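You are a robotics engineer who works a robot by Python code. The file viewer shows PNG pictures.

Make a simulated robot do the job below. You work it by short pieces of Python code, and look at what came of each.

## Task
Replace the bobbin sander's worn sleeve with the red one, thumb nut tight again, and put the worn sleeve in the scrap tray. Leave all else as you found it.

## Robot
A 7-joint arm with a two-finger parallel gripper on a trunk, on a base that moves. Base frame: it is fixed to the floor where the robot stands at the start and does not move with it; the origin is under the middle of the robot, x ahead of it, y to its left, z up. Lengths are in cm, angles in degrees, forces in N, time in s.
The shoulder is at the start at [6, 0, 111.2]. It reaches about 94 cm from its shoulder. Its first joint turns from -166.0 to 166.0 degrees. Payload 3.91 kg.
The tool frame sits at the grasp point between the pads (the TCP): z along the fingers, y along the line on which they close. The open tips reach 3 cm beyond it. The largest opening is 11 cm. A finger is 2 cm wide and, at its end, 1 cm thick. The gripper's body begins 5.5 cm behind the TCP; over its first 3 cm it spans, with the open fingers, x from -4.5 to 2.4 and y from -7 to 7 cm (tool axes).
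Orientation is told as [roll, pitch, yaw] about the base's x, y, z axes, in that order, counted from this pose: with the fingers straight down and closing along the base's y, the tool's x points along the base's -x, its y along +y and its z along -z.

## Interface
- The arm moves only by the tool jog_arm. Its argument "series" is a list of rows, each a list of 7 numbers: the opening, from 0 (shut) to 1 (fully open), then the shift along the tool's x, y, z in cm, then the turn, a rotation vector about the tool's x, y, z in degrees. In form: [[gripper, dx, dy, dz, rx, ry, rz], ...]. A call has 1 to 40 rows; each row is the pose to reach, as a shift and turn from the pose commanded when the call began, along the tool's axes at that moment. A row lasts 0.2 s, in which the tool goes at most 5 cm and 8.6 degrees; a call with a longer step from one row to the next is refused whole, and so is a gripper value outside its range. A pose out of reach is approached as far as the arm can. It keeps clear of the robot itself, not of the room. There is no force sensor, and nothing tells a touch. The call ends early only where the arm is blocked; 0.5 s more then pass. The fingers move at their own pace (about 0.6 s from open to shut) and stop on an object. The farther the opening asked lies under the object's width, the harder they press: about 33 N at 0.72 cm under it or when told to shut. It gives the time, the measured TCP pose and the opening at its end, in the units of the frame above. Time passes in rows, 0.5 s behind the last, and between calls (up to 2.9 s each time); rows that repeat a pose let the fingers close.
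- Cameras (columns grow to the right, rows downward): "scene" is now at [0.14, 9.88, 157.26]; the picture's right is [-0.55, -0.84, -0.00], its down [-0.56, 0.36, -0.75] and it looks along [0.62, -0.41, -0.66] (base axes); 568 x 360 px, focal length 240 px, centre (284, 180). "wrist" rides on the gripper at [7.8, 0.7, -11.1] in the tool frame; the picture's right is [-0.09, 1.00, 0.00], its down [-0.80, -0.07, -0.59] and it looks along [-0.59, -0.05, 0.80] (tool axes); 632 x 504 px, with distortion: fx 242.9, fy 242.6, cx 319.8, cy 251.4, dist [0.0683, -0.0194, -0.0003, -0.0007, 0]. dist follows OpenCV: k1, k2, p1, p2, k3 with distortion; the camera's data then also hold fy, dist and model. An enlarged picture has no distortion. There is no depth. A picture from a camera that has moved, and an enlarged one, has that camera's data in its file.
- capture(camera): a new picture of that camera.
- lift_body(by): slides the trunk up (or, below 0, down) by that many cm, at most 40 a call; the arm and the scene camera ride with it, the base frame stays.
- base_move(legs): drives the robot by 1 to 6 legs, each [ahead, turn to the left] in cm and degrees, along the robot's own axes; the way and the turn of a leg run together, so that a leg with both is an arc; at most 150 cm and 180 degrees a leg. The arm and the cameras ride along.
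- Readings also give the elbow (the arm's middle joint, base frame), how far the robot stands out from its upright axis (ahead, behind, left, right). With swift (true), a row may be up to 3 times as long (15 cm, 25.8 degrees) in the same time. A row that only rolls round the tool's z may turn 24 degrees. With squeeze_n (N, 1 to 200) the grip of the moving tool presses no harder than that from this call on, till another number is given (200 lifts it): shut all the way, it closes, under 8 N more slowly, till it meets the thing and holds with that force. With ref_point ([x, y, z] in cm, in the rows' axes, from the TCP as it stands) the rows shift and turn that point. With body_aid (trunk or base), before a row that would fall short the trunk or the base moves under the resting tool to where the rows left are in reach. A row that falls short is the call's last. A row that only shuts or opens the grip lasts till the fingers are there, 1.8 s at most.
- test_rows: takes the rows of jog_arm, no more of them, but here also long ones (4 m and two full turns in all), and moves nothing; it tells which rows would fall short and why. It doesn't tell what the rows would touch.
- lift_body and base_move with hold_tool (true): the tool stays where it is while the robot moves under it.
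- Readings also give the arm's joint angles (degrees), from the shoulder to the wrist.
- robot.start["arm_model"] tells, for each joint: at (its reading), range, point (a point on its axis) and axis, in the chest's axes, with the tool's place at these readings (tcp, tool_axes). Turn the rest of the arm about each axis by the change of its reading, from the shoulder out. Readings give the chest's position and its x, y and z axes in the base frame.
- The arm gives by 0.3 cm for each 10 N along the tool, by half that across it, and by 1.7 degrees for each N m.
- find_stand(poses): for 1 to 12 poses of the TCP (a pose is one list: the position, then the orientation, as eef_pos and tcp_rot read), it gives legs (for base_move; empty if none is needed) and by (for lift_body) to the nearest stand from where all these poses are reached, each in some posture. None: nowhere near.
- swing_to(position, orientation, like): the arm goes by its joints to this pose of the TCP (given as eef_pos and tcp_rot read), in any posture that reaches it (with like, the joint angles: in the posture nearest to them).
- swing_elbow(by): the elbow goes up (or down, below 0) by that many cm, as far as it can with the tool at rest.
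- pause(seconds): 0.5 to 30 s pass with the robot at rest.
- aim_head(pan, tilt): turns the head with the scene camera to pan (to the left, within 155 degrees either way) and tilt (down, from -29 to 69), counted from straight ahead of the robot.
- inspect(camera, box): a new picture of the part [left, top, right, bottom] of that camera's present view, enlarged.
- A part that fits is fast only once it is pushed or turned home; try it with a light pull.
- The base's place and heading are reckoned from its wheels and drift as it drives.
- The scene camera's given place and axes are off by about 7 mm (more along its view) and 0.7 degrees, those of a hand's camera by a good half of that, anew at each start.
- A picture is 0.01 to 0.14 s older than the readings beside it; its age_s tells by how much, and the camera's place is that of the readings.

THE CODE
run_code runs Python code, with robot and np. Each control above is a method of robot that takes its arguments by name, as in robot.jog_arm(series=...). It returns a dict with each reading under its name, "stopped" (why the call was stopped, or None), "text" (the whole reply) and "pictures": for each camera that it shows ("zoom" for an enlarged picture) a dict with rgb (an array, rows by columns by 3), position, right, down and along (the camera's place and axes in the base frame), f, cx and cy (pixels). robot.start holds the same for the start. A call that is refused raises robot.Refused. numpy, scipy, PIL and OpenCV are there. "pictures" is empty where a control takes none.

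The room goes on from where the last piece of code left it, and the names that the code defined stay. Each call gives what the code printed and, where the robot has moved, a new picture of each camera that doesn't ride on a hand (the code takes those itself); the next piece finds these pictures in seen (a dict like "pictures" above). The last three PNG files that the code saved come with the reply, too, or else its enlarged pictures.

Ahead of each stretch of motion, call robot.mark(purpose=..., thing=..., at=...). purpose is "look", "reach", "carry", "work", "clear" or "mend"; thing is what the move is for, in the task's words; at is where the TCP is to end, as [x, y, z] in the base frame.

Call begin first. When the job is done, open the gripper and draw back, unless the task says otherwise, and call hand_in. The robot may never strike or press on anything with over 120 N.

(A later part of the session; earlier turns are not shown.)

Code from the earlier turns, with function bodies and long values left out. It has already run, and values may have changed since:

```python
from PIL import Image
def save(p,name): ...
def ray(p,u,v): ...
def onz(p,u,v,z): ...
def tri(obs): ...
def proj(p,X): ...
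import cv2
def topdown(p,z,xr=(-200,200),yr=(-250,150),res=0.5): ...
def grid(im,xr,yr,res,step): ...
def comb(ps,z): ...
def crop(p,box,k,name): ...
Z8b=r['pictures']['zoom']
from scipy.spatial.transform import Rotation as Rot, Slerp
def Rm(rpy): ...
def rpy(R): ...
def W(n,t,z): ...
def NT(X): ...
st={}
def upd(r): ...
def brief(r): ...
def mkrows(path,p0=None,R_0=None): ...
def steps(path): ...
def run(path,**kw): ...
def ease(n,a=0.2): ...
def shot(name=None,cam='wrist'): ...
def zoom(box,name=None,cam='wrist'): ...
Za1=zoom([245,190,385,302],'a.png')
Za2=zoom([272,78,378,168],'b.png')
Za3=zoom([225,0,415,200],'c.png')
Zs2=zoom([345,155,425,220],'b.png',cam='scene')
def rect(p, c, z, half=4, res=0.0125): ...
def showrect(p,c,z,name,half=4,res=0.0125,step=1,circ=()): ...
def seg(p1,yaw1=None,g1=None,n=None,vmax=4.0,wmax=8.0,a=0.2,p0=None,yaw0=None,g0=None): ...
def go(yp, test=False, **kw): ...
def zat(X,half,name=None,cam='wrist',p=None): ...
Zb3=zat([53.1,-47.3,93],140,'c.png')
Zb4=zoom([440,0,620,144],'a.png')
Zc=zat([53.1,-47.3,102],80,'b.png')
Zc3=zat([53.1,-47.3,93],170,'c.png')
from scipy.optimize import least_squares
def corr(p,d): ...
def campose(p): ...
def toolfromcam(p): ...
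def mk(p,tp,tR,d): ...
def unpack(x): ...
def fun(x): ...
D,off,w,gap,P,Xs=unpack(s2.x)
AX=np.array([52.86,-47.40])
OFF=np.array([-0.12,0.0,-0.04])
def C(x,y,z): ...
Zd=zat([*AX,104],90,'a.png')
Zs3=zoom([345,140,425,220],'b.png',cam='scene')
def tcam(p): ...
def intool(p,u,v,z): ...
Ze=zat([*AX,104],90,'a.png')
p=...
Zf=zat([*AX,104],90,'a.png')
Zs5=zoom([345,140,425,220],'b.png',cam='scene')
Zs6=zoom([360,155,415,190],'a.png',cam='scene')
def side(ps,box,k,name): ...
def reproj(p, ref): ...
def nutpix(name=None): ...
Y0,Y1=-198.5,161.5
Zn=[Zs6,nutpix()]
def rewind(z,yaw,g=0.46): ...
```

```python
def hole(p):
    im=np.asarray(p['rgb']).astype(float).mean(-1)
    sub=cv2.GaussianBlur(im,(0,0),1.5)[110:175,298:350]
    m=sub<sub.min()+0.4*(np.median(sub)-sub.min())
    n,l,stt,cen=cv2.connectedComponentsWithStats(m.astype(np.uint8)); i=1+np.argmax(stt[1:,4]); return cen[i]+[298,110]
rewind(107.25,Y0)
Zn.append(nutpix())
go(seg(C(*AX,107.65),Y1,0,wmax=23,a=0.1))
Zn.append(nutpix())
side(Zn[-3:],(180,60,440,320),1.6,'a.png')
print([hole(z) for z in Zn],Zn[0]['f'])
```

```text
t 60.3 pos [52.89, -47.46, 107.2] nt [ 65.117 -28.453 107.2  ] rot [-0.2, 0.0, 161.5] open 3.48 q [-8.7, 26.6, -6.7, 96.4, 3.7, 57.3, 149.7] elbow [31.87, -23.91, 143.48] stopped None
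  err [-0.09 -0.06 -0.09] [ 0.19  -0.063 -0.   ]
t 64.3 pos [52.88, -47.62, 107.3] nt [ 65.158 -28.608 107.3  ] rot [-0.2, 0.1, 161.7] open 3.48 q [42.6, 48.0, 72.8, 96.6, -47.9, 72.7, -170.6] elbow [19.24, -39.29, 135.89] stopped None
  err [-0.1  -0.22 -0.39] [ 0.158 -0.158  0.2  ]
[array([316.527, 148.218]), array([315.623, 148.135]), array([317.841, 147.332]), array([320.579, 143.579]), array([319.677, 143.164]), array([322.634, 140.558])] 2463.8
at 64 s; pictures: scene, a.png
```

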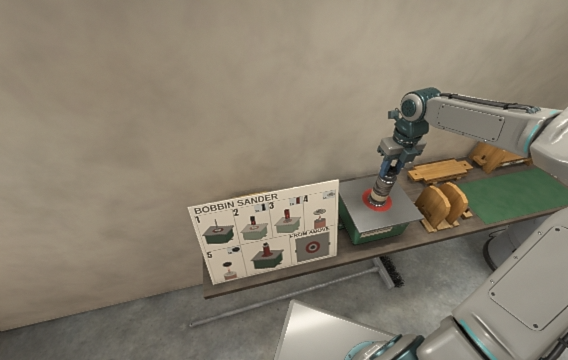

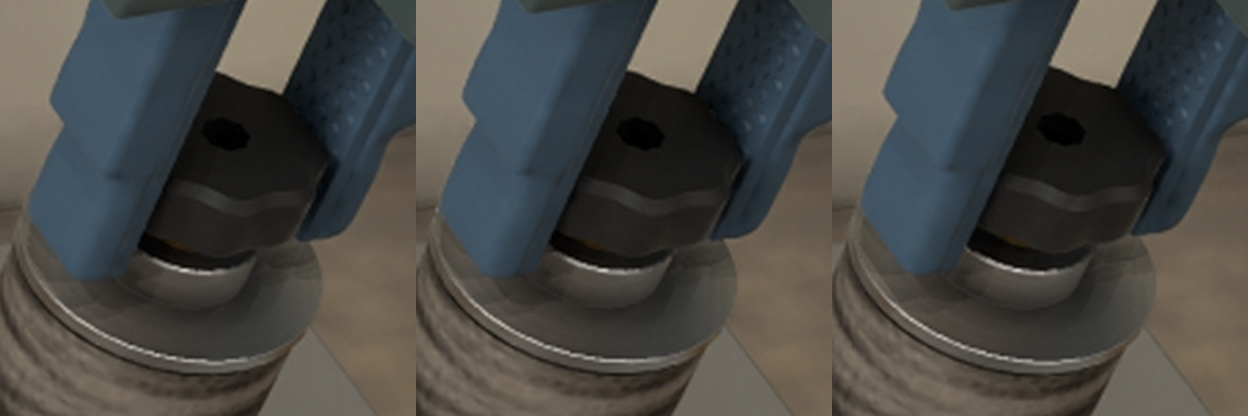

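```python
turns=3
def unturn():
    global turns
    z=107.0+0.125*turns-0.05
    rewind(z,Y0); a=nutpix()
    r=go(seg(C(*AX,z+0.125+0.3),Y1,0,wmax=23,a=0.1)); b=nutpix(); Zn.extend([a,b]); turns+=1
    d=hole(b)-hole(a); print('turn',turns,'rise px',d,hole(b))
    return np.linalg.norm(d)>7 or (st['p']-st['cp'])[2]>-0.17
free=unturn()
side(Zn[-3:],(180,60,440,320),1.6,'a.png'); print(free)
```

```text
t 69.4 pos [52.89, -47.57, 107.19] nt [ 65.152 -28.557 107.19 ] rot [0.0, -0.1, 161.6] open 3.48 q [-8.7, 26.5, -6.7, 96.6, 3.5, 57.2, 150.0] elbow [32.0, -23.98, 143.16] stopped None
  err [-0.09  -0.17  -0.175] [0.032 0.095 0.1  ]
t 73.4 pos [52.86, -47.43, 107.38] nt [ 65.079 -28.434 107.38 ] rot [0.1, -0.2, 161.7] open 3.45 q [42.3, 47.9, 72.6, 96.5, -48.0, 73.0, -170.3] elbow [19.76, -39.6, 135.79] stopped None
  err [-0.12 -0.03 -0.41] [-0.032  0.221  0.2  ]
turn 4 rise px [ 0.069 -3.596] [323.14  137.008]
False
at 73 s; pictures: scene, a.png
```

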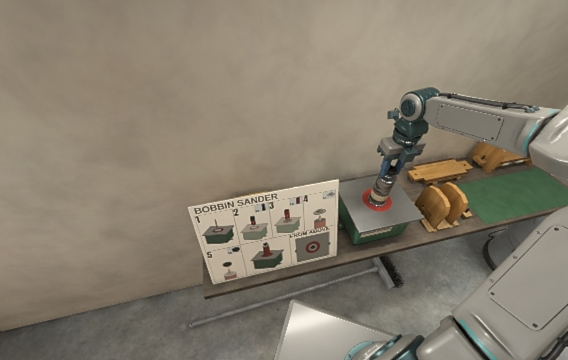

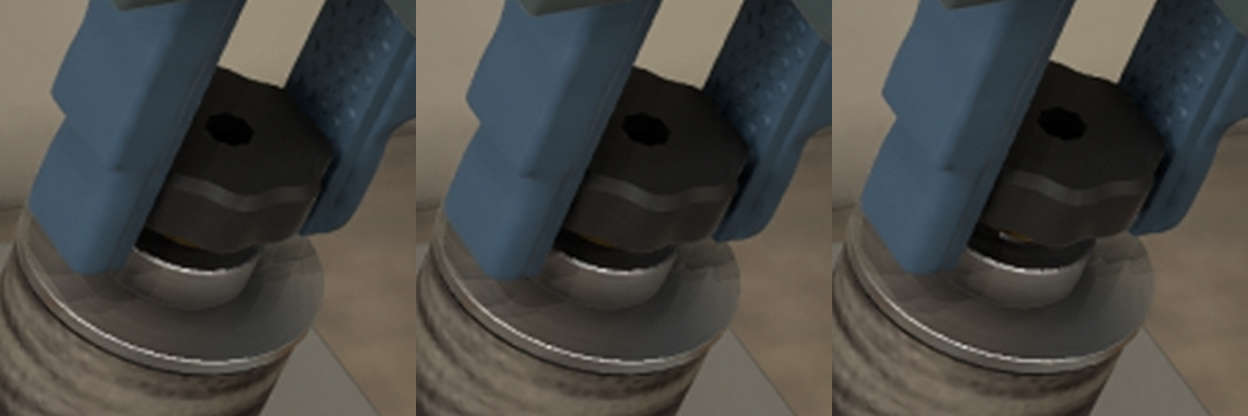

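```python
free=unturn()
side(Zn[-3:],(180,60,440,320),1.6,'a.png'); print(free)
```

```text
t 78.7 pos [52.87, -47.44, 107.42] nt [ 65.092 -28.44  107.42 ] rot [0.1, -0.1, 161.5] open 3.45 q [-8.0, 26.4, -5.8, 96.4, 2.9, 57.5, 150.4] elbow [31.59, -23.98, 143.62] stopped None
  err [-0.11 -0.04 -0.07] [-0.063  0.127  0.   ]
t 82.9 pos [52.92, -47.5, 107.82] nt [ 65.158 -28.481 107.82 ] rot [0.2, 0.0, 161.7] open 3.45 q [42.5, 47.9, 73.2, 96.1, -48.0, 73.5, -170.4] elbow [19.38, -39.59, 135.94] stopped None
  err [-0.06  -0.1   -0.095] [-0.19   0.063  0.2  ]
turn 5 rise px [  3.548 -12.23 ] [327.625 125.191]
True
at 83 s; pictures: scene, a.png
```

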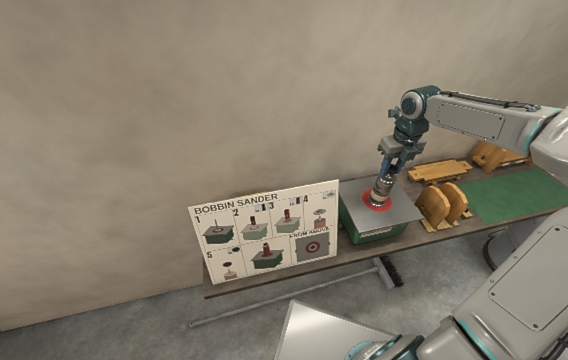

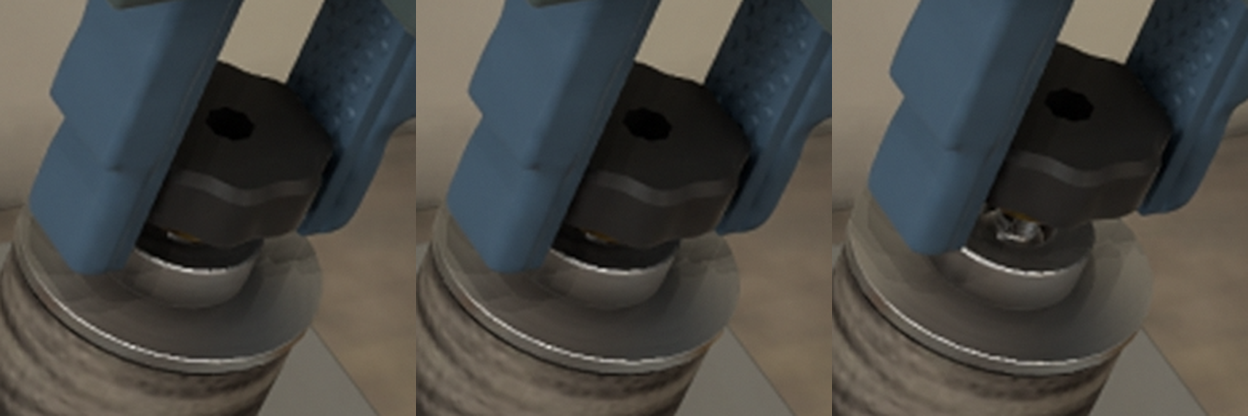

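```python
NUT=W(58.2,-36.6,0)[:2]
robot.mark(purpose="carry",thing="thumb nut",at=[*NUT,94.0])
def spline(keys,n,a=0.15,weights=None):
    # keys: list of (g,pos,yaw); rounded polyline with an eased pace
    K=np.array([[g,*p,y] for g,p,y in keys],float)
    L=np.array([max(np.linalg.norm(K[i+1,1:4]-K[i,1:4])/4.0,abs(K[i+1,4]-K[i,4])/8.0,1e-3) for i in range(len(K)-1)]) if weights is None else np.array(weights,float)
    S=np.r_[0,np.cumsum(L)]/L.sum()
    from scipy.interpolate import PchipInterpolator
    f=PchipInterpolator(S,K,axis=0)
    return [(v[0],v[1:4],v[4]) for v in f(ease(n,a))]
def chk(yp):
    P=[st['cp']]+[p for g,p,y in yp]; Y=[st['yaw']]+[y for g,p,y in yp]
    return round(max(np.linalg.norm(P[i+1]-P[i]) for i in range(len(yp))),2),round(max(abs(Y[i+1]-Y[i]) for i in range(len(yp))),2)
def auto(keys,vmax=4.5,wmax=8.4,a=0.15,weights=None,nmin=3):
    keys=[(st['g'],st['cp'],st['yaw'])]+keys
    for n in range(nmin,41):
        p=spline(keys,n,a,weights); v,w=chk(p)
        if v<=vmax and w<=wmax: return p
    raise Exception('too long %s'%str((v,w)))
p=auto([(0,C(*AX,110.3),148),(0,C(*(0.1*AX+0.9*NUT),110.0),75),(0,C(*NUT,98.5),26.5)],weights=[3,9,6])
for g,x,y in p: print(NT(x),round(y,1))
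```

```text
[ 65.184 -28.367 108.053] 161.0
[ 65.184 -28.367 108.484] 159.5
[ 65.184 -28.367 109.206] 156.8
[ 65.184 -28.367 110.019] 152.6
[ 65.184 -28.368 110.34 ] 147.8
[ 65.008 -28.577 110.337] 142.3
[ 64.552 -29.121 110.328] 135.9
[ 63.884 -29.918 110.313] 128.8
[ 63.071 -30.888 110.292] 121.3
[ 62.182 -31.948 110.265] 113.3
[ 61.284 -33.019 110.231] 105.2
[ 60.446 -34.019 110.19 ] 96.9
[ 59.736 -34.866 110.142] 88.8
[ 59.221 -35.48  110.087] 80.8
[ 58.961 -35.79  110.003] 73.3
[ 58.797 -35.986 109.378] 65.8
[ 58.649 -36.163 108.101] 58.4
[ 58.521 -36.315 106.313] 51.0
[ 58.419 -36.436 104.154] 43.6
[ 58.349 -36.52  101.766] 36.2
[ 58.321 -36.554  99.972] 30.8
[ 58.314 -36.562  98.896] 27.6
[ 58.314 -36.562  98.54 ] 26.5
at 83 s; pictures: none, as the robot has not moved
```

```python
go(p)
Wh=shot('c.png')
Zh=zat([*NUT,94],100,'a.png')
Zs7=zoom([350,160,440,235],'b.png',cam='scene')
```

```text
t 87.8 pos [43.82, -53.06, 98.53] nt [ 58.264 -36.617  98.53 ] rot [0.1, 0.1, 26.5] open 3.45 q [37.4, 38.3, 39.5, 103.7, -31.3, 49.5, -58.9] elbow [20.64, -36.02, 139.35] stopped None
  err [-0.064 -0.037 -0.01 ] [ 0.045  0.134 -0.   ]
at 88 s; pictures: scene, c.png, a.png, b.png
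```

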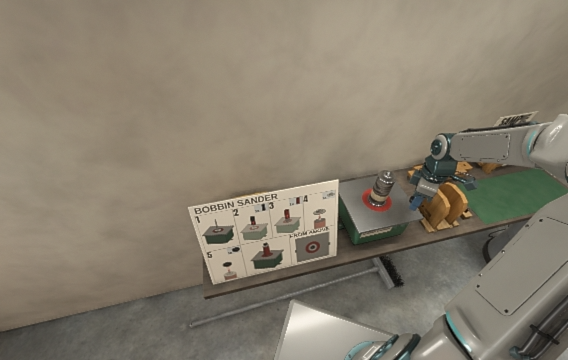

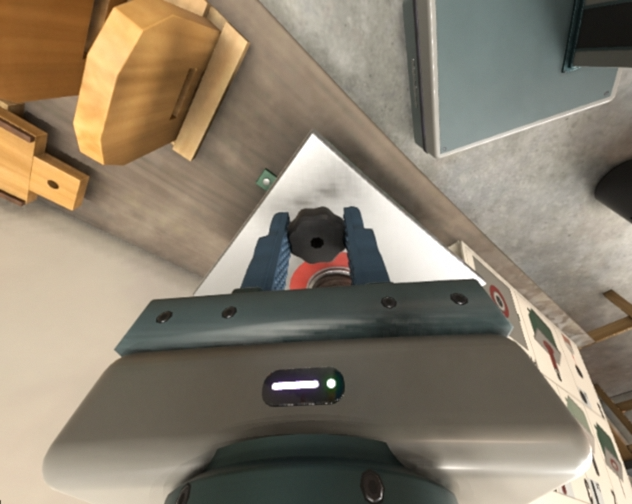

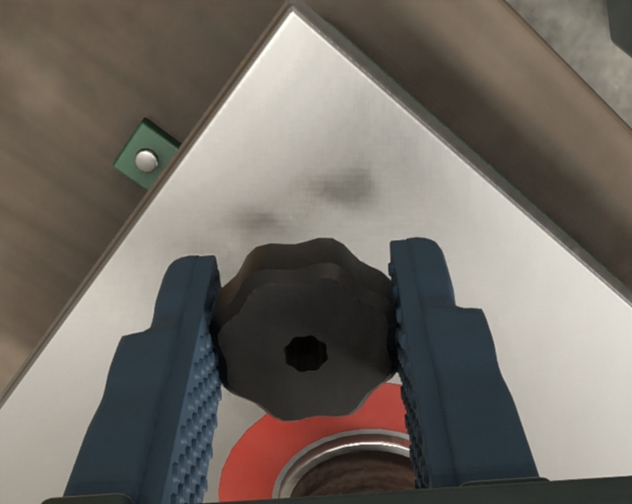

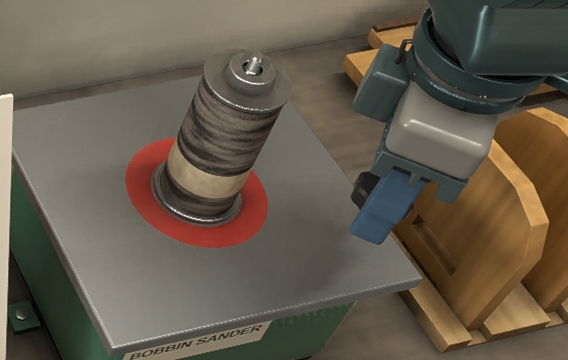

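```python
Zs8=zoom([358,160,415,196],None,cam='scene')
Zs9=zoom([355,165,430,218],None,cam='scene')
# scene camera correction: small rotation so that the tight nut's top falls on its known place
def scorr(p,e):
    q=dict(p); Q=Rot.from_rotvec(e[3:6],degrees=True).as_matrix(); q['position']=p['position']+e[:3]
    for k in('right','down','along'): q[k]=Q@p[k]
    return q
pts=[(Zs2,(316,80),[*AX,106.12],1.0),(Zs7,(420,279),[39.5,-55.17,90.9],4)]
def f(e): return np.r_[e[:3]/0.7,e[3:]/0.7,np.concatenate([(proj(scorr(p,e),X)-uv)/sg for p,uv,X,sg in pts])]
E=least_squares(f,np.zeros(6)).x; print(E,f(E)[6:])
def overlay(q,circs,name,k=2,pts=()):
    im=cv2.resize(np.asarray(q['rgb']).astype(np.uint8),None,fx=k,fy=k,interpolation=cv2.INTER_CUBIC)
    cols=[(0,255,0),(255,255,0),(0,255,255),(255,0,255),(255,128,0),(80,160,255),(255,255,255)]
    for i,(c,r_) in enumerate(circs):
        for a in np.linspace(0,2*np.pi,48,endpoint=False):
            u,v=(proj(q,np.array(c)+r_*np.array([np.cos(a),np.sin(a),0]))+0.5)*k-0.5
            cv2.circle(im,(int(round(u)),int(round(v))),1,cols[i%7],-1)
    for X in pts:
        u,v=(proj(q,X)+0.5)*k-0.5; cv2.drawMarker(im,(int(round(u)),int(round(v))),(255,0,0),0,12,1)
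    Image.fromarray(im).save(name)
overlay(scorr(Zs8,E),[([*AX,104.0],1.3),([*AX,102.8],2.8),([*AX,105.3],0.35)],'a.png')
overlay(scorr(Zs9,E),[([*AX,90.9],5.0),([*AX,91.3],3.0),([*AX,102.8],2.8)],'b.png')
overlay(scorr(Zs2,E),[([*AX,106.12],1.7),([*AX,104.0],1.3),([*AX,102.8],2.8)],'c.png')
```

```text
[ 0.225  0.351  0.517 -0.048  0.055  0.016] [-0.163 -0.248  0.595  1.057]
at 88 s; pictures: a.png, b.png, c.png
```

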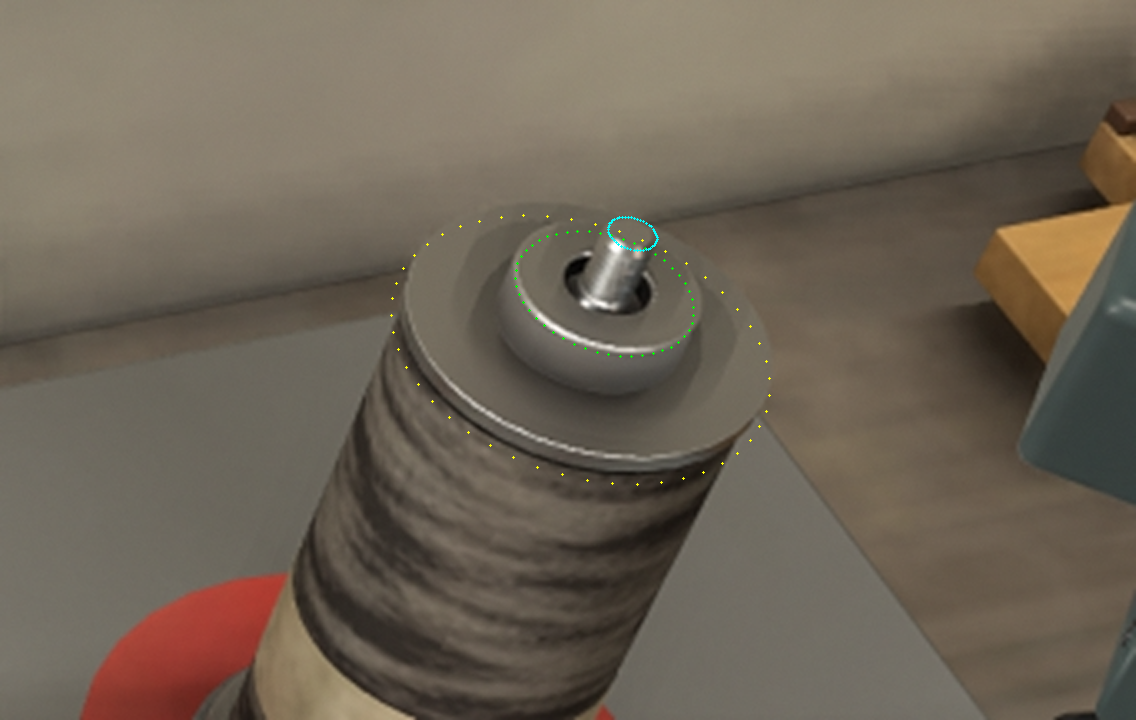

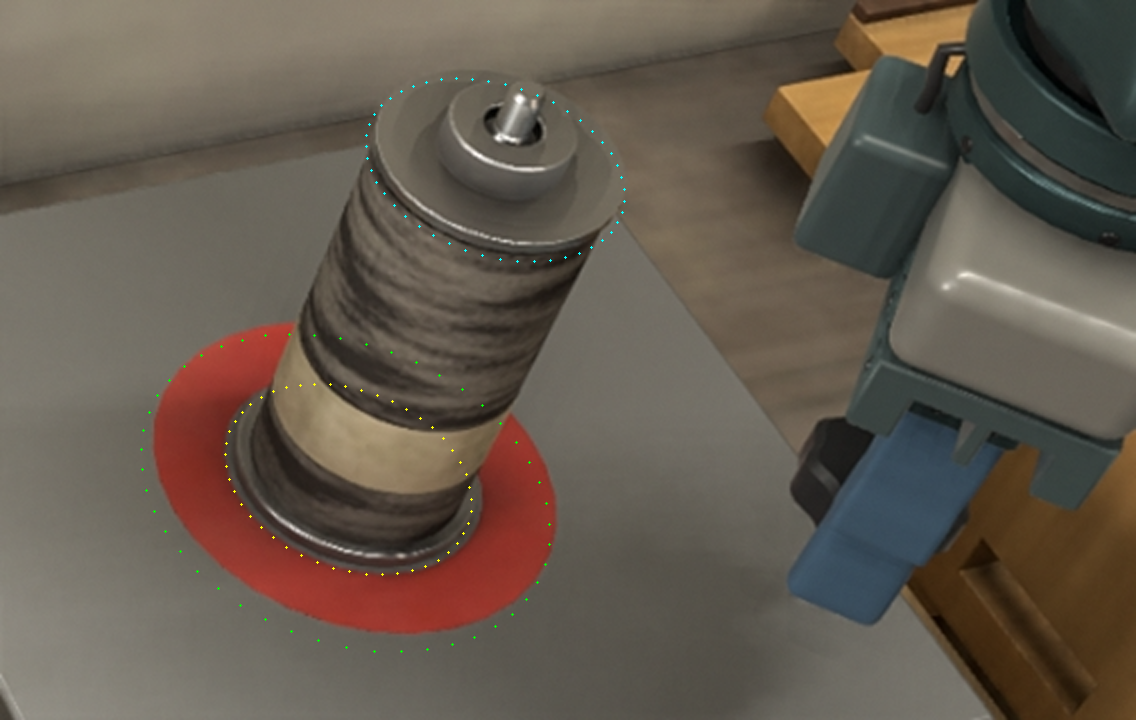

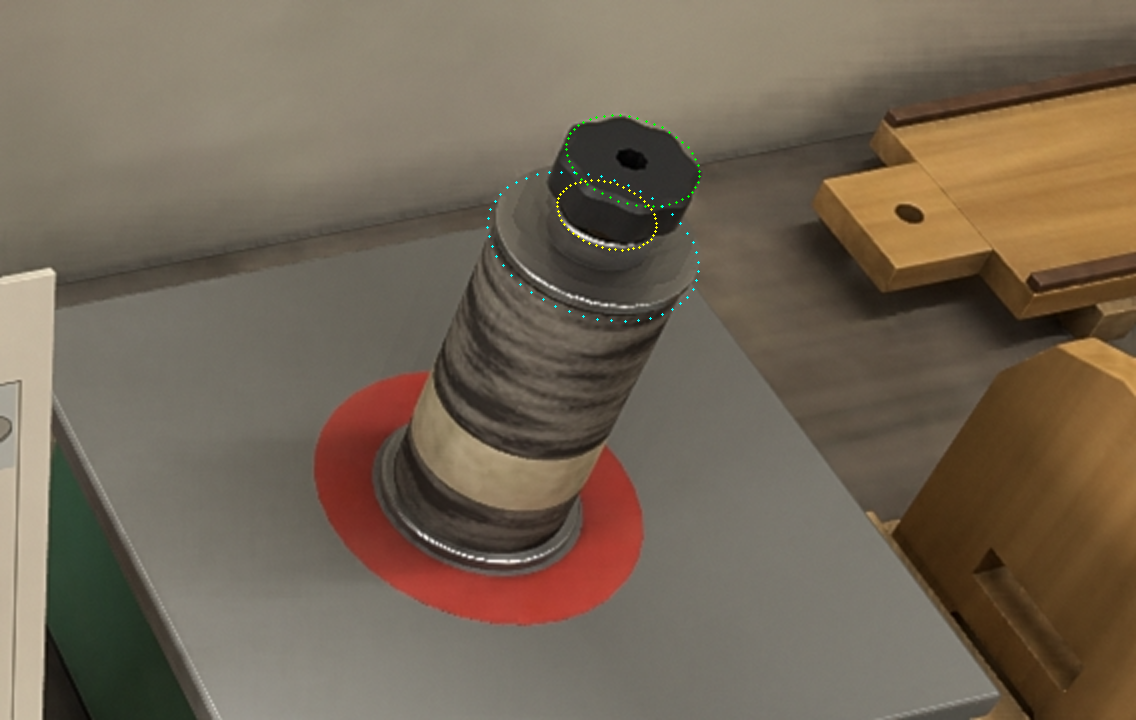

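```python
def wc(p,cmd=None,yaw=None):
    # calibrated wrist camera; tool pose = mean of readings (and command)
    cp_,cR_=toolfromcam(p); P_=[p['tp'],cp_]; R_=[p['tR'],cR_]
    if cmd is not None: P_.append(np.array(cmd)+OFF)
    return mk(p,np.mean(P_,0),Rot.from_matrix(np.array(R_)).mean().as_matrix(),D)
def redmask(p):
    im=np.asarray(p['rgb']).astype(float); return ((im[...,0]>1.45*im[...,1])&(im[...,0]>1.45*im[...,2])&(im[...,0]>50)).astype(np.uint8)
def ringfit(q,c=AX):
    m=cv2.morphologyEx(redmask(q),cv2.MORPH_OPEN,np.ones((3,3)))
    cs,_=cv2.findContours(m,cv2.RETR_EXTERNAL,cv2.CHAIN_APPROX_NONE); P_=np.concatenate([c_[:,0] for c_ in cs if len(c_)>60]).astype(float)
    H,Wd=m.shape; P_=P_[(P_[:,0]>2)&(P_[:,0]<Wd-3)&(P_[:,1]>2)&(P_[:,1]<H-3)]
    X=np.array([onz(q,u,v,91.1) for u,v in P_]); rr=np.linalg.norm(X[:,:2]-c,axis=1); P_=P_[(rr>4.4)&(rr<5.5)]
    rays=np.array([ray(q,u,v)[1] for u,v in P_]); o=q['position']
    def f(x):
        X=o+rays*((x[0]-o[2])/rays[:,2])[:,None]; return np.linalg.norm(X[:,:2]-c,axis=1)-x[1]
    s=least_squares(f,[91,4.9],loss='soft_l1',f_scale=0.03); return s.x,np.median(abs(s.fun)),len(P_)
for p_ in (Za2,Zb3,Zc3,Zc,Zd,Ze,Zf): print(ringfit(wc(p_)))
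print(ringfit(scorr(Zs9,E)),ringfit(scorr(Zs2,E)))
print(tri([(wc(Zh),293,6),(wc(Za3),519,13),(wc(Zb3),76,281),(wc(Zc3),478,370)]))
print(intool(Zh,306,353,0.83))
```

```text
(array([90.684,  4.998]), np.float64(0.03750561375154504), 904)
(array([90.725,  4.979]), np.float64(0.027413080001783108), 357)
(array([90.998,  4.932]), np.float64(0.014902472115005061), 337)
(array([91.064,  4.968]), np.float64(0.016873477020486582), 499)
(array([91.388,  4.916]), np.float64(0.012200850281468334), 351)
(array([91.228,  4.9  ]), np.float64(0.1434602721133733), 352)
(array([91.05 ,  4.942]), np.float64(0.10434926806291722), 342)
(array([91.52 ,  4.872]), np.float64(0.03539963625841702), 420) (array([91.526,  4.86 ]), np.float64(0.038110322232562055), 344)
(array([ 39.512, -55.136,  91.004]), array([0.03, 0.05, 0.06, 0.06]))
[-0.139 -0.011  0.83 ]
at 88 s; pictures: none, as the robot has not moved
```

```python
p=seg(C(*NUT,94.1),n=6,a=0.3)
p+=[(0,p[-1][1],p[-1][2]),(0.46,p[-1][1],p[-1][2])]
go(p)
Wi=shot()
Zi=zat([*NUT,92],100,'a.png')
Zs10=zoom([375,185,440,226],'b.png',cam='scene')
```

```text
t 89.7 pos [43.74, -53.18, 94.42] nt [ 58.226 -36.756  94.42 ] rot [0.0, 0.0, 26.6] open 5.06 q [35.3, 42.0, 36.5, 104.5, -34.2, 45.1, -57.0] elbow [21.69, -37.8, 137.18] stopped None
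  err [-0.144 -0.157  0.28 ] [0.  0.  0.1]
at 90 s; pictures: scene, a.png, b.png
```

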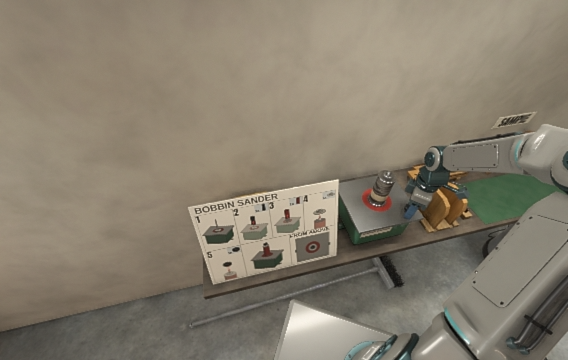

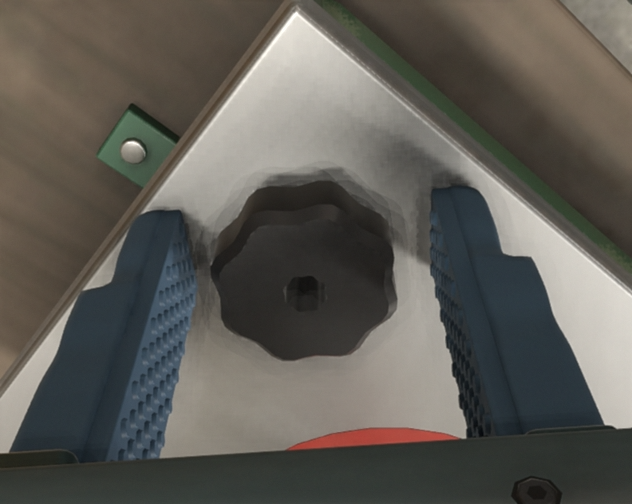

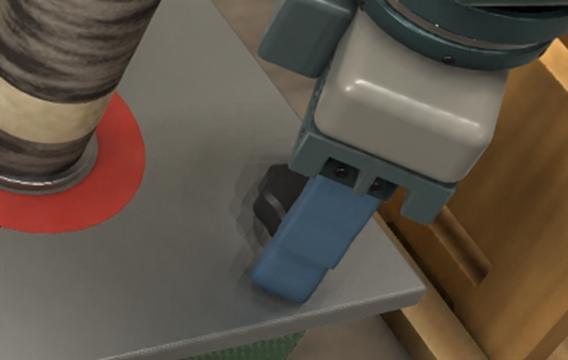

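```python
TAB=91.4
robot.mark(purpose="reach",thing="washer",at=[*AX,106.4])
p=auto([(0.46,C(*NUT,98.5),24),(0.44,C(*(0.15*AX+0.85*NUT),110.3),0),(0.40,C(*AX,110.0),-40)],weights=[1.5,3.2,4.5])
for g,x,y in p: print(NT(x),round(y,1))
go(p)
Wj=shot('c.png')
Zj=zat([*AX,104],70,'a.png')
overlay(wc(Zj,st['cp']),[([*AX,104.15],1.35),([*AX,103.2],2.7),([*AX,105.3],0.33)],'a.png')
```

```text
[ 58.314 -36.562  94.821] 26.4
[ 58.314 -36.562  96.982] 25.2
[ 58.336 -36.536 100.034] 22.5
[ 58.529 -36.305 104.277] 16.7
[ 58.87  -35.9   108.296] 8.8
[ 59.295 -35.392 110.316] 0.8
[ 59.884 -34.689 110.338] -6.6
[ 60.797 -33.6   110.324] -14.3
[ 61.987 -32.181 110.282] -22.2
[ 63.403 -30.491 110.199] -30.5
[ 64.722 -28.919 110.087] -37.6
[ 65.184 -28.367 110.04 ] -40.0
t 92.5 pos [52.78, -47.45, 109.91] nt [ 65.01  -28.478 109.91 ] rot [-0.2, -0.2, -39.9] open 4.5 q [19.2, 27.1, 30.8, 94.9, -15.5, 62.0, 6.6] elbow [26.15, -28.39, 143.18] stopped None
  err [-0.2  -0.05 -0.13] [-0.282 -0.025  0.1  ]
at 93 s; pictures: scene, c.png, a.png
```

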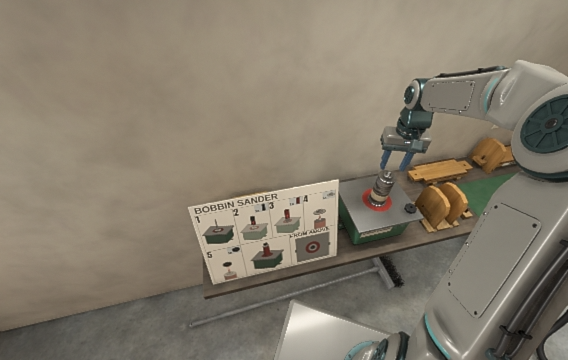

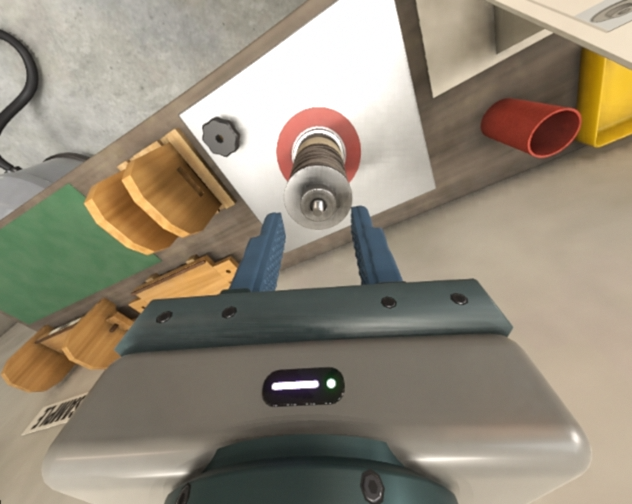

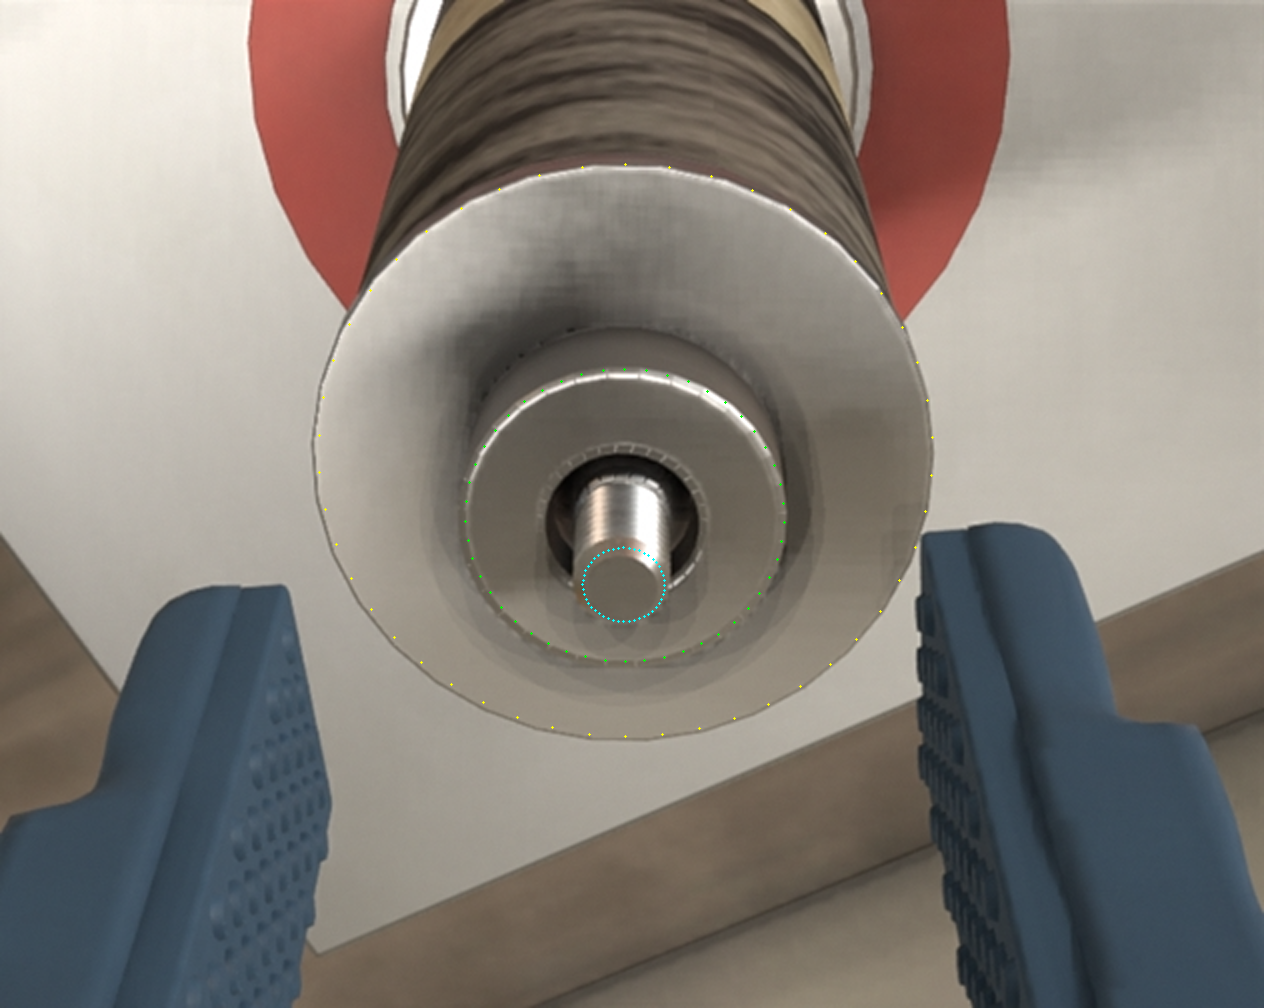

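```python
Zj2=zoom([472,40,632,168],'c.png'); cj=st['cp'].copy()
p=seg(C(*AX,106.38),None,0.36,n=4)
p+=[(0,p[-1][1],p[-1][2])]
go(p)
shot(); Zk=zat([*AX,104],80,'a.png')
WSH=W(71.6,-20.7,0)[:2]
if 2.3<st['r']['opening']<2.9:
    robot.mark(purpose="carry",thing="washer",at=[*WSH,94.9])
    p=auto([(0,C(*AX,110.2),-45),(0,C(*(0.08*AX+0.92*WSH),110.0),-85),(0,C(*WSH,102.5),-108.3)],weights=[3,5,4])
    go(p)
    Zs11=zoom([335,155,425,215],'b.png',cam='scene')
```

```text
t 94.7 pos [52.74, -47.44, 106.37] nt [ 64.969 -28.481 106.37 ] rot [-0.2, 0.0, -40.0] open 2.66 q [18.2, 29.6, 29.5, 97.2, -16.9, 57.7, 7.8] elbow [26.88, -29.85, 142.61] stopped None
  err [-0.24 -0.04 -0.05] [-0.153  0.129 -0.   ]
t 98.4 pos [61.41, -42.12, 102.3] nt [ 71.53  -20.708 102.3  ] rot [-0.1, -0.2, -108.2] open 2.66 q [-3.5, 34.8, 15.0, 92.6, -10.8, 54.0, 81.0] elbow [34.81, -27.22, 140.54] stopped None
  err [-0.189  0.015 -0.24 ] [-0.159  0.158  0.1  ]
at 98 s; pictures: scene, c.png, a.png, b.png
```

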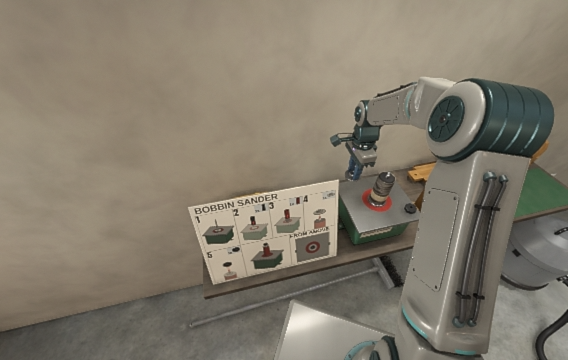

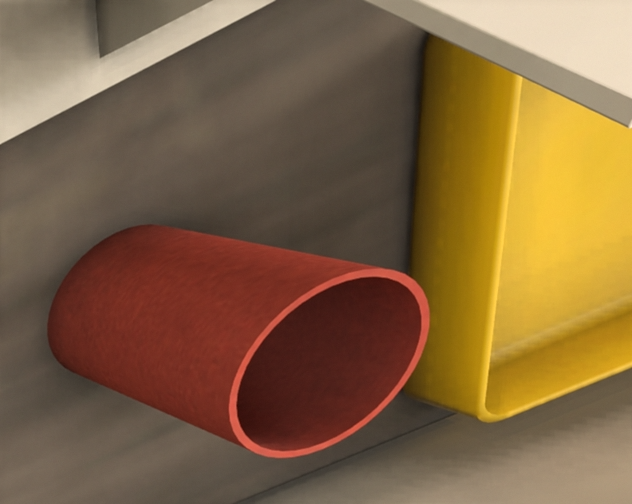

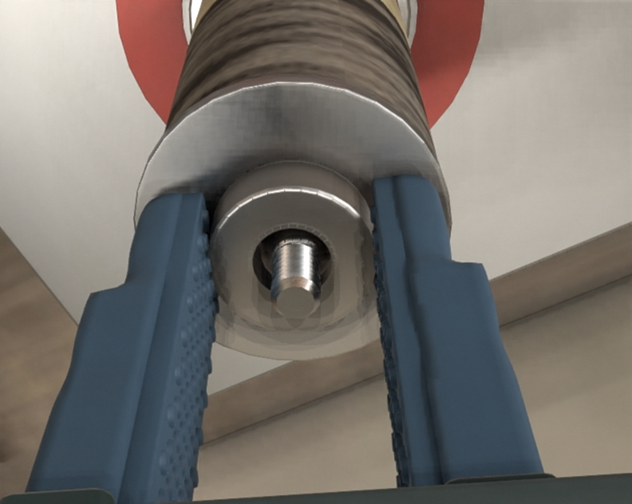

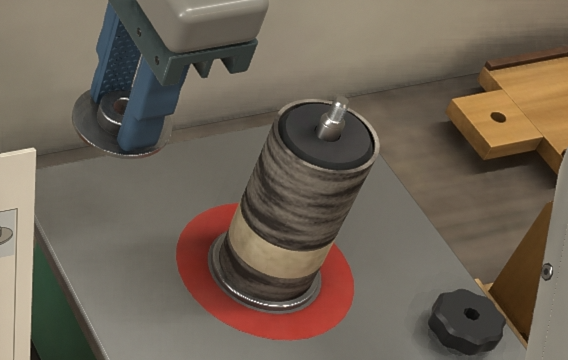

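```python
p=seg(C(*WSH,94.9),n=7,a=0.3)
p+=[(0,p[-1][1],p[-1][2]),(0.38,p[-1][1],p[-1][2])]
go(p)
Wl=shot(); Zl=zat([*WSH,92],80,'a.png'); cl=st['cp'].copy()
robot.mark(purpose="reach",thing="worn sleeve",at=[*AX,102.5])
p=auto([(0.40,C(*WSH,99),-108.3),(0.55,C(*(0.15*AX+0.85*WSH),109.5),-108.3),(0.66,C(*AX,109.3),-108.3)],weights=[1.3,2.8,2.5])
go(p)
Wm=shot('c.png'); Zm=zat([*AX,102],70); cm=st['cp'].copy()
overlay(wc(Zm,cm),[([*AX,102.9],2.6),([*AX,102.9],2.35),([*AX,105.3],0.33)],'b.png')
```

```text
t 100.5 pos [61.49, -42.18, 94.76] nt [ 71.624 -20.739  94.76 ] rot [-0.1, -0.2, -108.1] open 4.17 q [-3.9, 41.5, 14.5, 94.9, -13.8, 45.4, 83.3] elbow [37.05, -29.77, 137.11] stopped None
  err [-0.109 -0.045 -0.18 ] [-0.159  0.157  0.2  ]
t 102.8 pos [53.0, -47.51, 109.05] nt [ 65.237 -28.466 109.05 ] rot [0.4, 0.0, -108.0] open 7.26 q [7.2, 25.8, 14.5, 95.2, -7.0, 59.7, 67.9] elbow [28.51, -26.26, 143.94] stopped None
  err [ 0.02 -0.11 -0.29] [-0.125 -0.38   0.3  ]
at 103 s; pictures: scene, a.png, c.png, b.png
```

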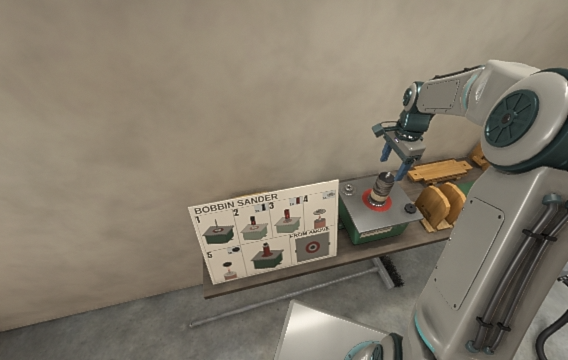

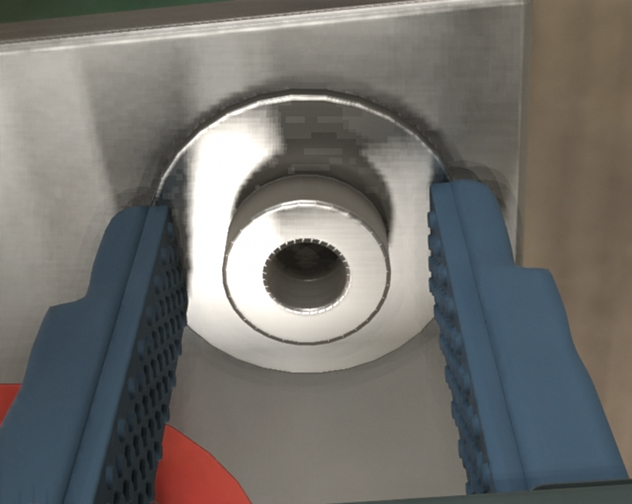

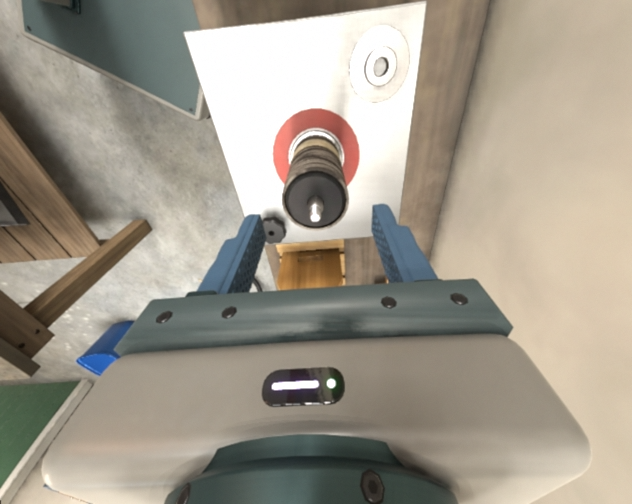

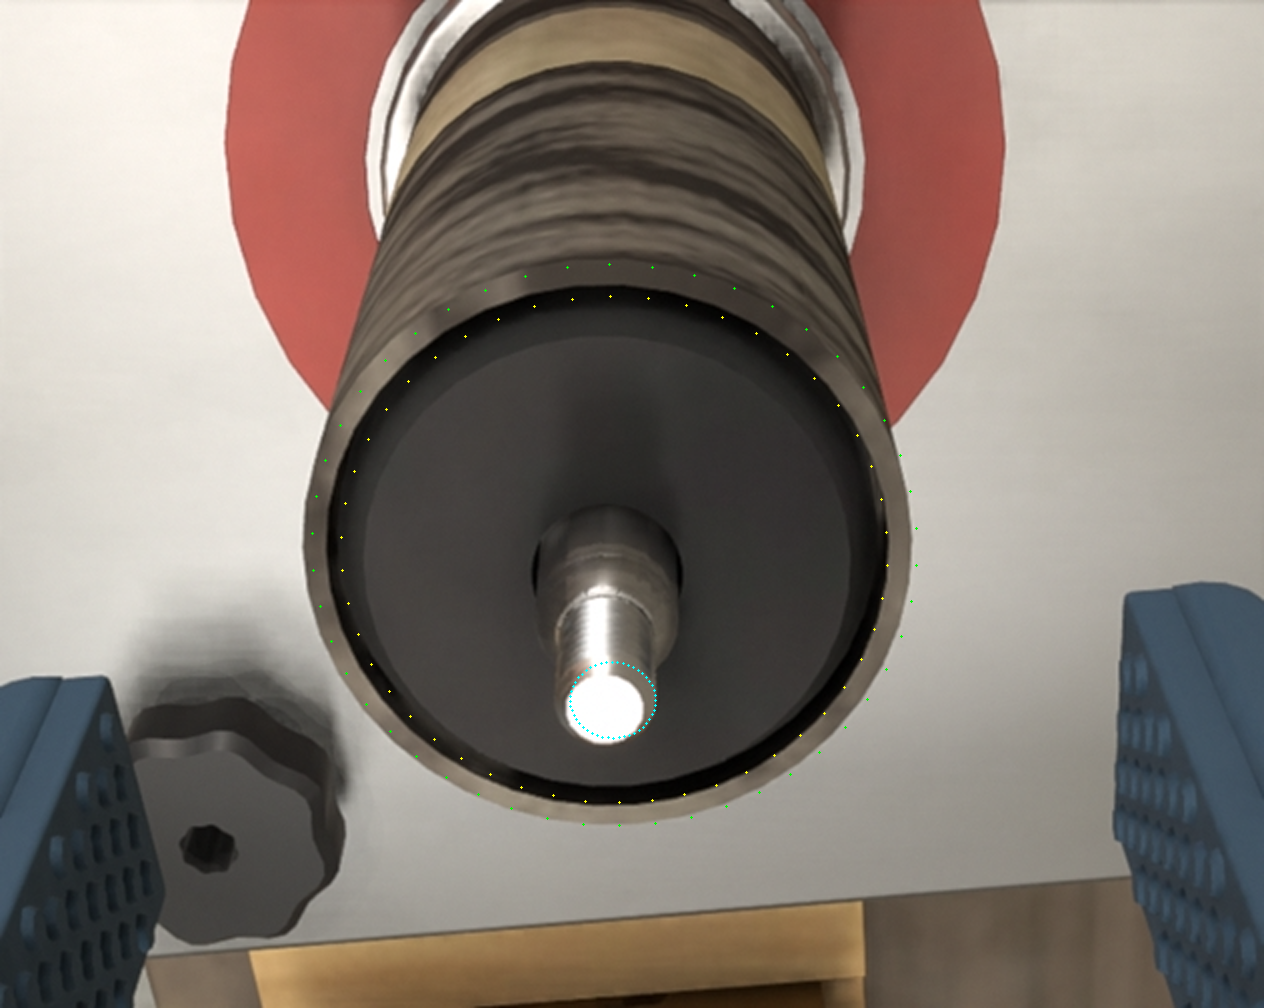

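```python
p=seg(C(*AX,102.2),None,0.6,n=5)
p+=[(0,p[-1][1],p[-1][2])]
go(p,squeeze_n=15)
shot(); Zo=zat([*AX,102],80,'a.png')
robot.mark(purpose="work",thing="worn sleeve",at=[*AX,117])
go(seg(C(*AX,106.2),n=5))
shot(); Zp=zat([*AX,106],80,'b.png')
Zs12=zoom([335,140,435,220],'c.png',cam='scene')
```

```text
t 105.4 pos [52.78, -47.36, 102.16] nt [ 64.981 -28.392 102.16 ] rot [0.1, 0.0, -108.1] open 5.2 q [7.3, 30.8, 14.6, 99.8, -9.4, 50.5, 70.0] elbow [29.92, -28.8, 141.95] stopped None
  err [-0.2   0.04 -0.08] [-0.031 -0.095  0.2  ]
t 106.8 pos [52.88, -47.49, 106.23] nt [ 65.117 -28.484 106.23 ] rot [0.1, 0.0, -108.1] open 5.14 q [7.7, 27.7, 15.0, 97.4, -8.1, 56.0, 68.8] elbow [28.7, -27.47, 143.19] stopped None
  err [-0.1  -0.09 -0.01] [-0.031 -0.095  0.2  ]
at 107 s; pictures: scene, a.png, b.png, c.png
```

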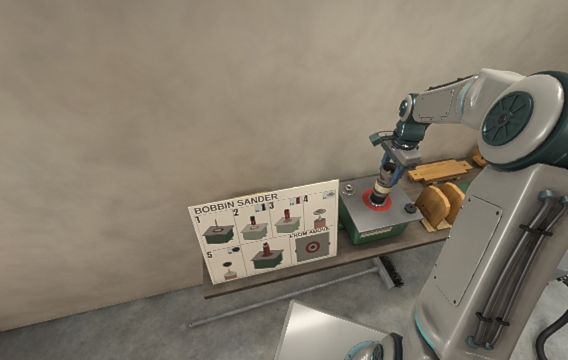

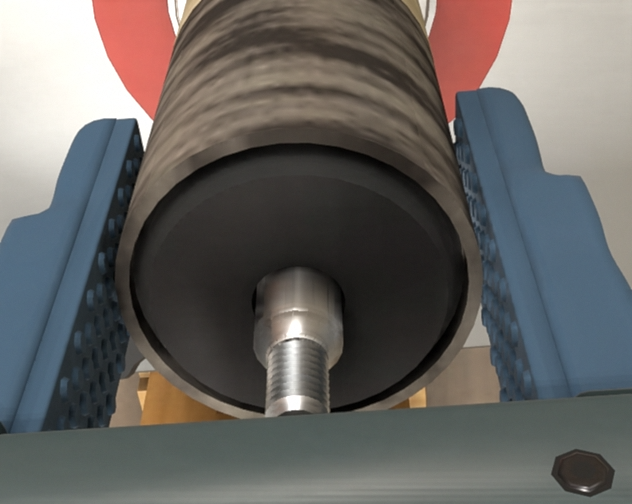

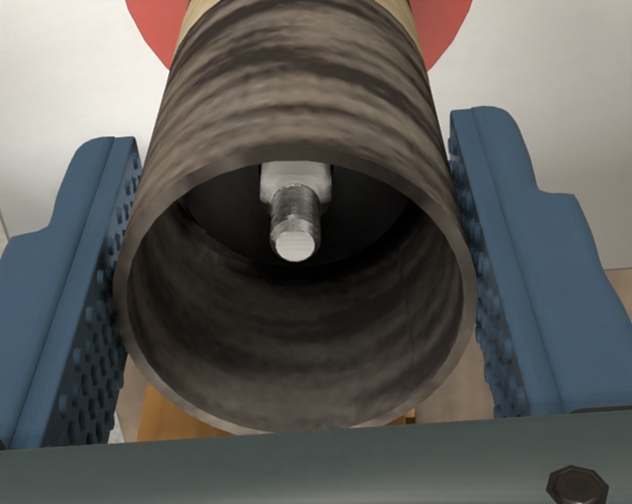

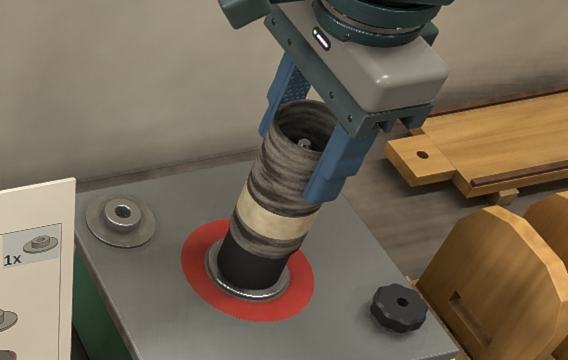

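```python
qa1=wc(Za1,[54.39,-46.17,123.07]); qj2=wc(Zj2,cj); qb4=wc(Zb4,[53.1,-47.3,117])
def circfit(obsl,x0,fixz=None,fixr=None):
    def f(x):
        out=[]
        z=x[2] if fixz is None else fixz; r_=x[3] if fixr is None else fixr
        for q,uvs in obsl:
            for u,v in uvs: out.append(np.linalg.norm(onz(q,u,v,z)[:2]-x[:2])-r_)
        return np.r_[out,1e-4*(x-np.array(x0))]
    s=least_squares(f,x0); return s.x,np.abs(s.fun).max()
def rimpts(p,box,thr):
    im=np.asarray(p['rgb']).astype(float); l,t,r_,b=box
    m=np.zeros(im.shape[:2],bool); m[t:b,l:r_]=True
    m&=(im[...,0]>thr)&(im[...,0]>1.7*im[...,1])
    v,u=np.nonzero(m); return list(zip(u,v))[::6]
for p_,uv in [(Za1,(177,222)),(Za1,(190,180)),(Zj2,(330,278)),(Zj2,(150,300)),(Zb4,(290,158)),(Zb4,(180,100))]: print(p_['rgb'][uv[1],uv[0]])
o=[(qa1,rimpts(Za1,(115,215,235,310),160)),(qj2,rimpts(Zj2,(220,260,440,465),165)),(qb4,rimpts(Zb4,(235,0,430,170),160))]
print([len(x[1]) for x in o])
x,e=circfit(o,[71,-27,89.5,2.5]); print(x,NT(x[:3]),e); RED=x
print('tray back corner',*[NT(a) if i==0 else a for i,a in enumerate(tri([(qa1,79,340),(qj2,484,414)]))])
print('card TR',*[NT(a) if i==0 else a for i,a in enumerate(tri([(qa1,417,343),(scorr(Z8b,E),107,93)]))])
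print('card base',*[NT(a) if i==0 else a for i,a in enumerate(tri([(qa1,310,13),(wc(Zb3),506,32),(wc(Zc3),116,179)]))])
overlay(qj2,[(RED[:3],2.6),([*RED[:2],RED[2]-11.1],2.6)],'a.png')
overlay(qa1,[(RED[:3],2.6),([*RED[:2],RED[2]-11.1],2.6)],'b.png')
overlay(scorr(Zs12,E),[([*AX,106.9],2.6),([*AX,95.9],2.6),([*AX,91.8],2.35)],'c.png')
```

```text
[189  86  71]
[109  43  31]
[137  50  35]
[121  45  33]
[198  86  70]
[107  41  30]
[134, 644, 398]
[ 71.638 -26.448  88.339   2.565] [76.319 -2.616 88.339] 0.1823922879659139
tray back corner [85.112  7.807 80.948] [0.03 0.03]
card TR [ 64.503 -11.576 106.573] [0.02 0.02]
card base [ 68.647 -11.131  77.353] [0.01 0.07 0.08]
at 107 s; pictures: a.png, b.png, c.png
```

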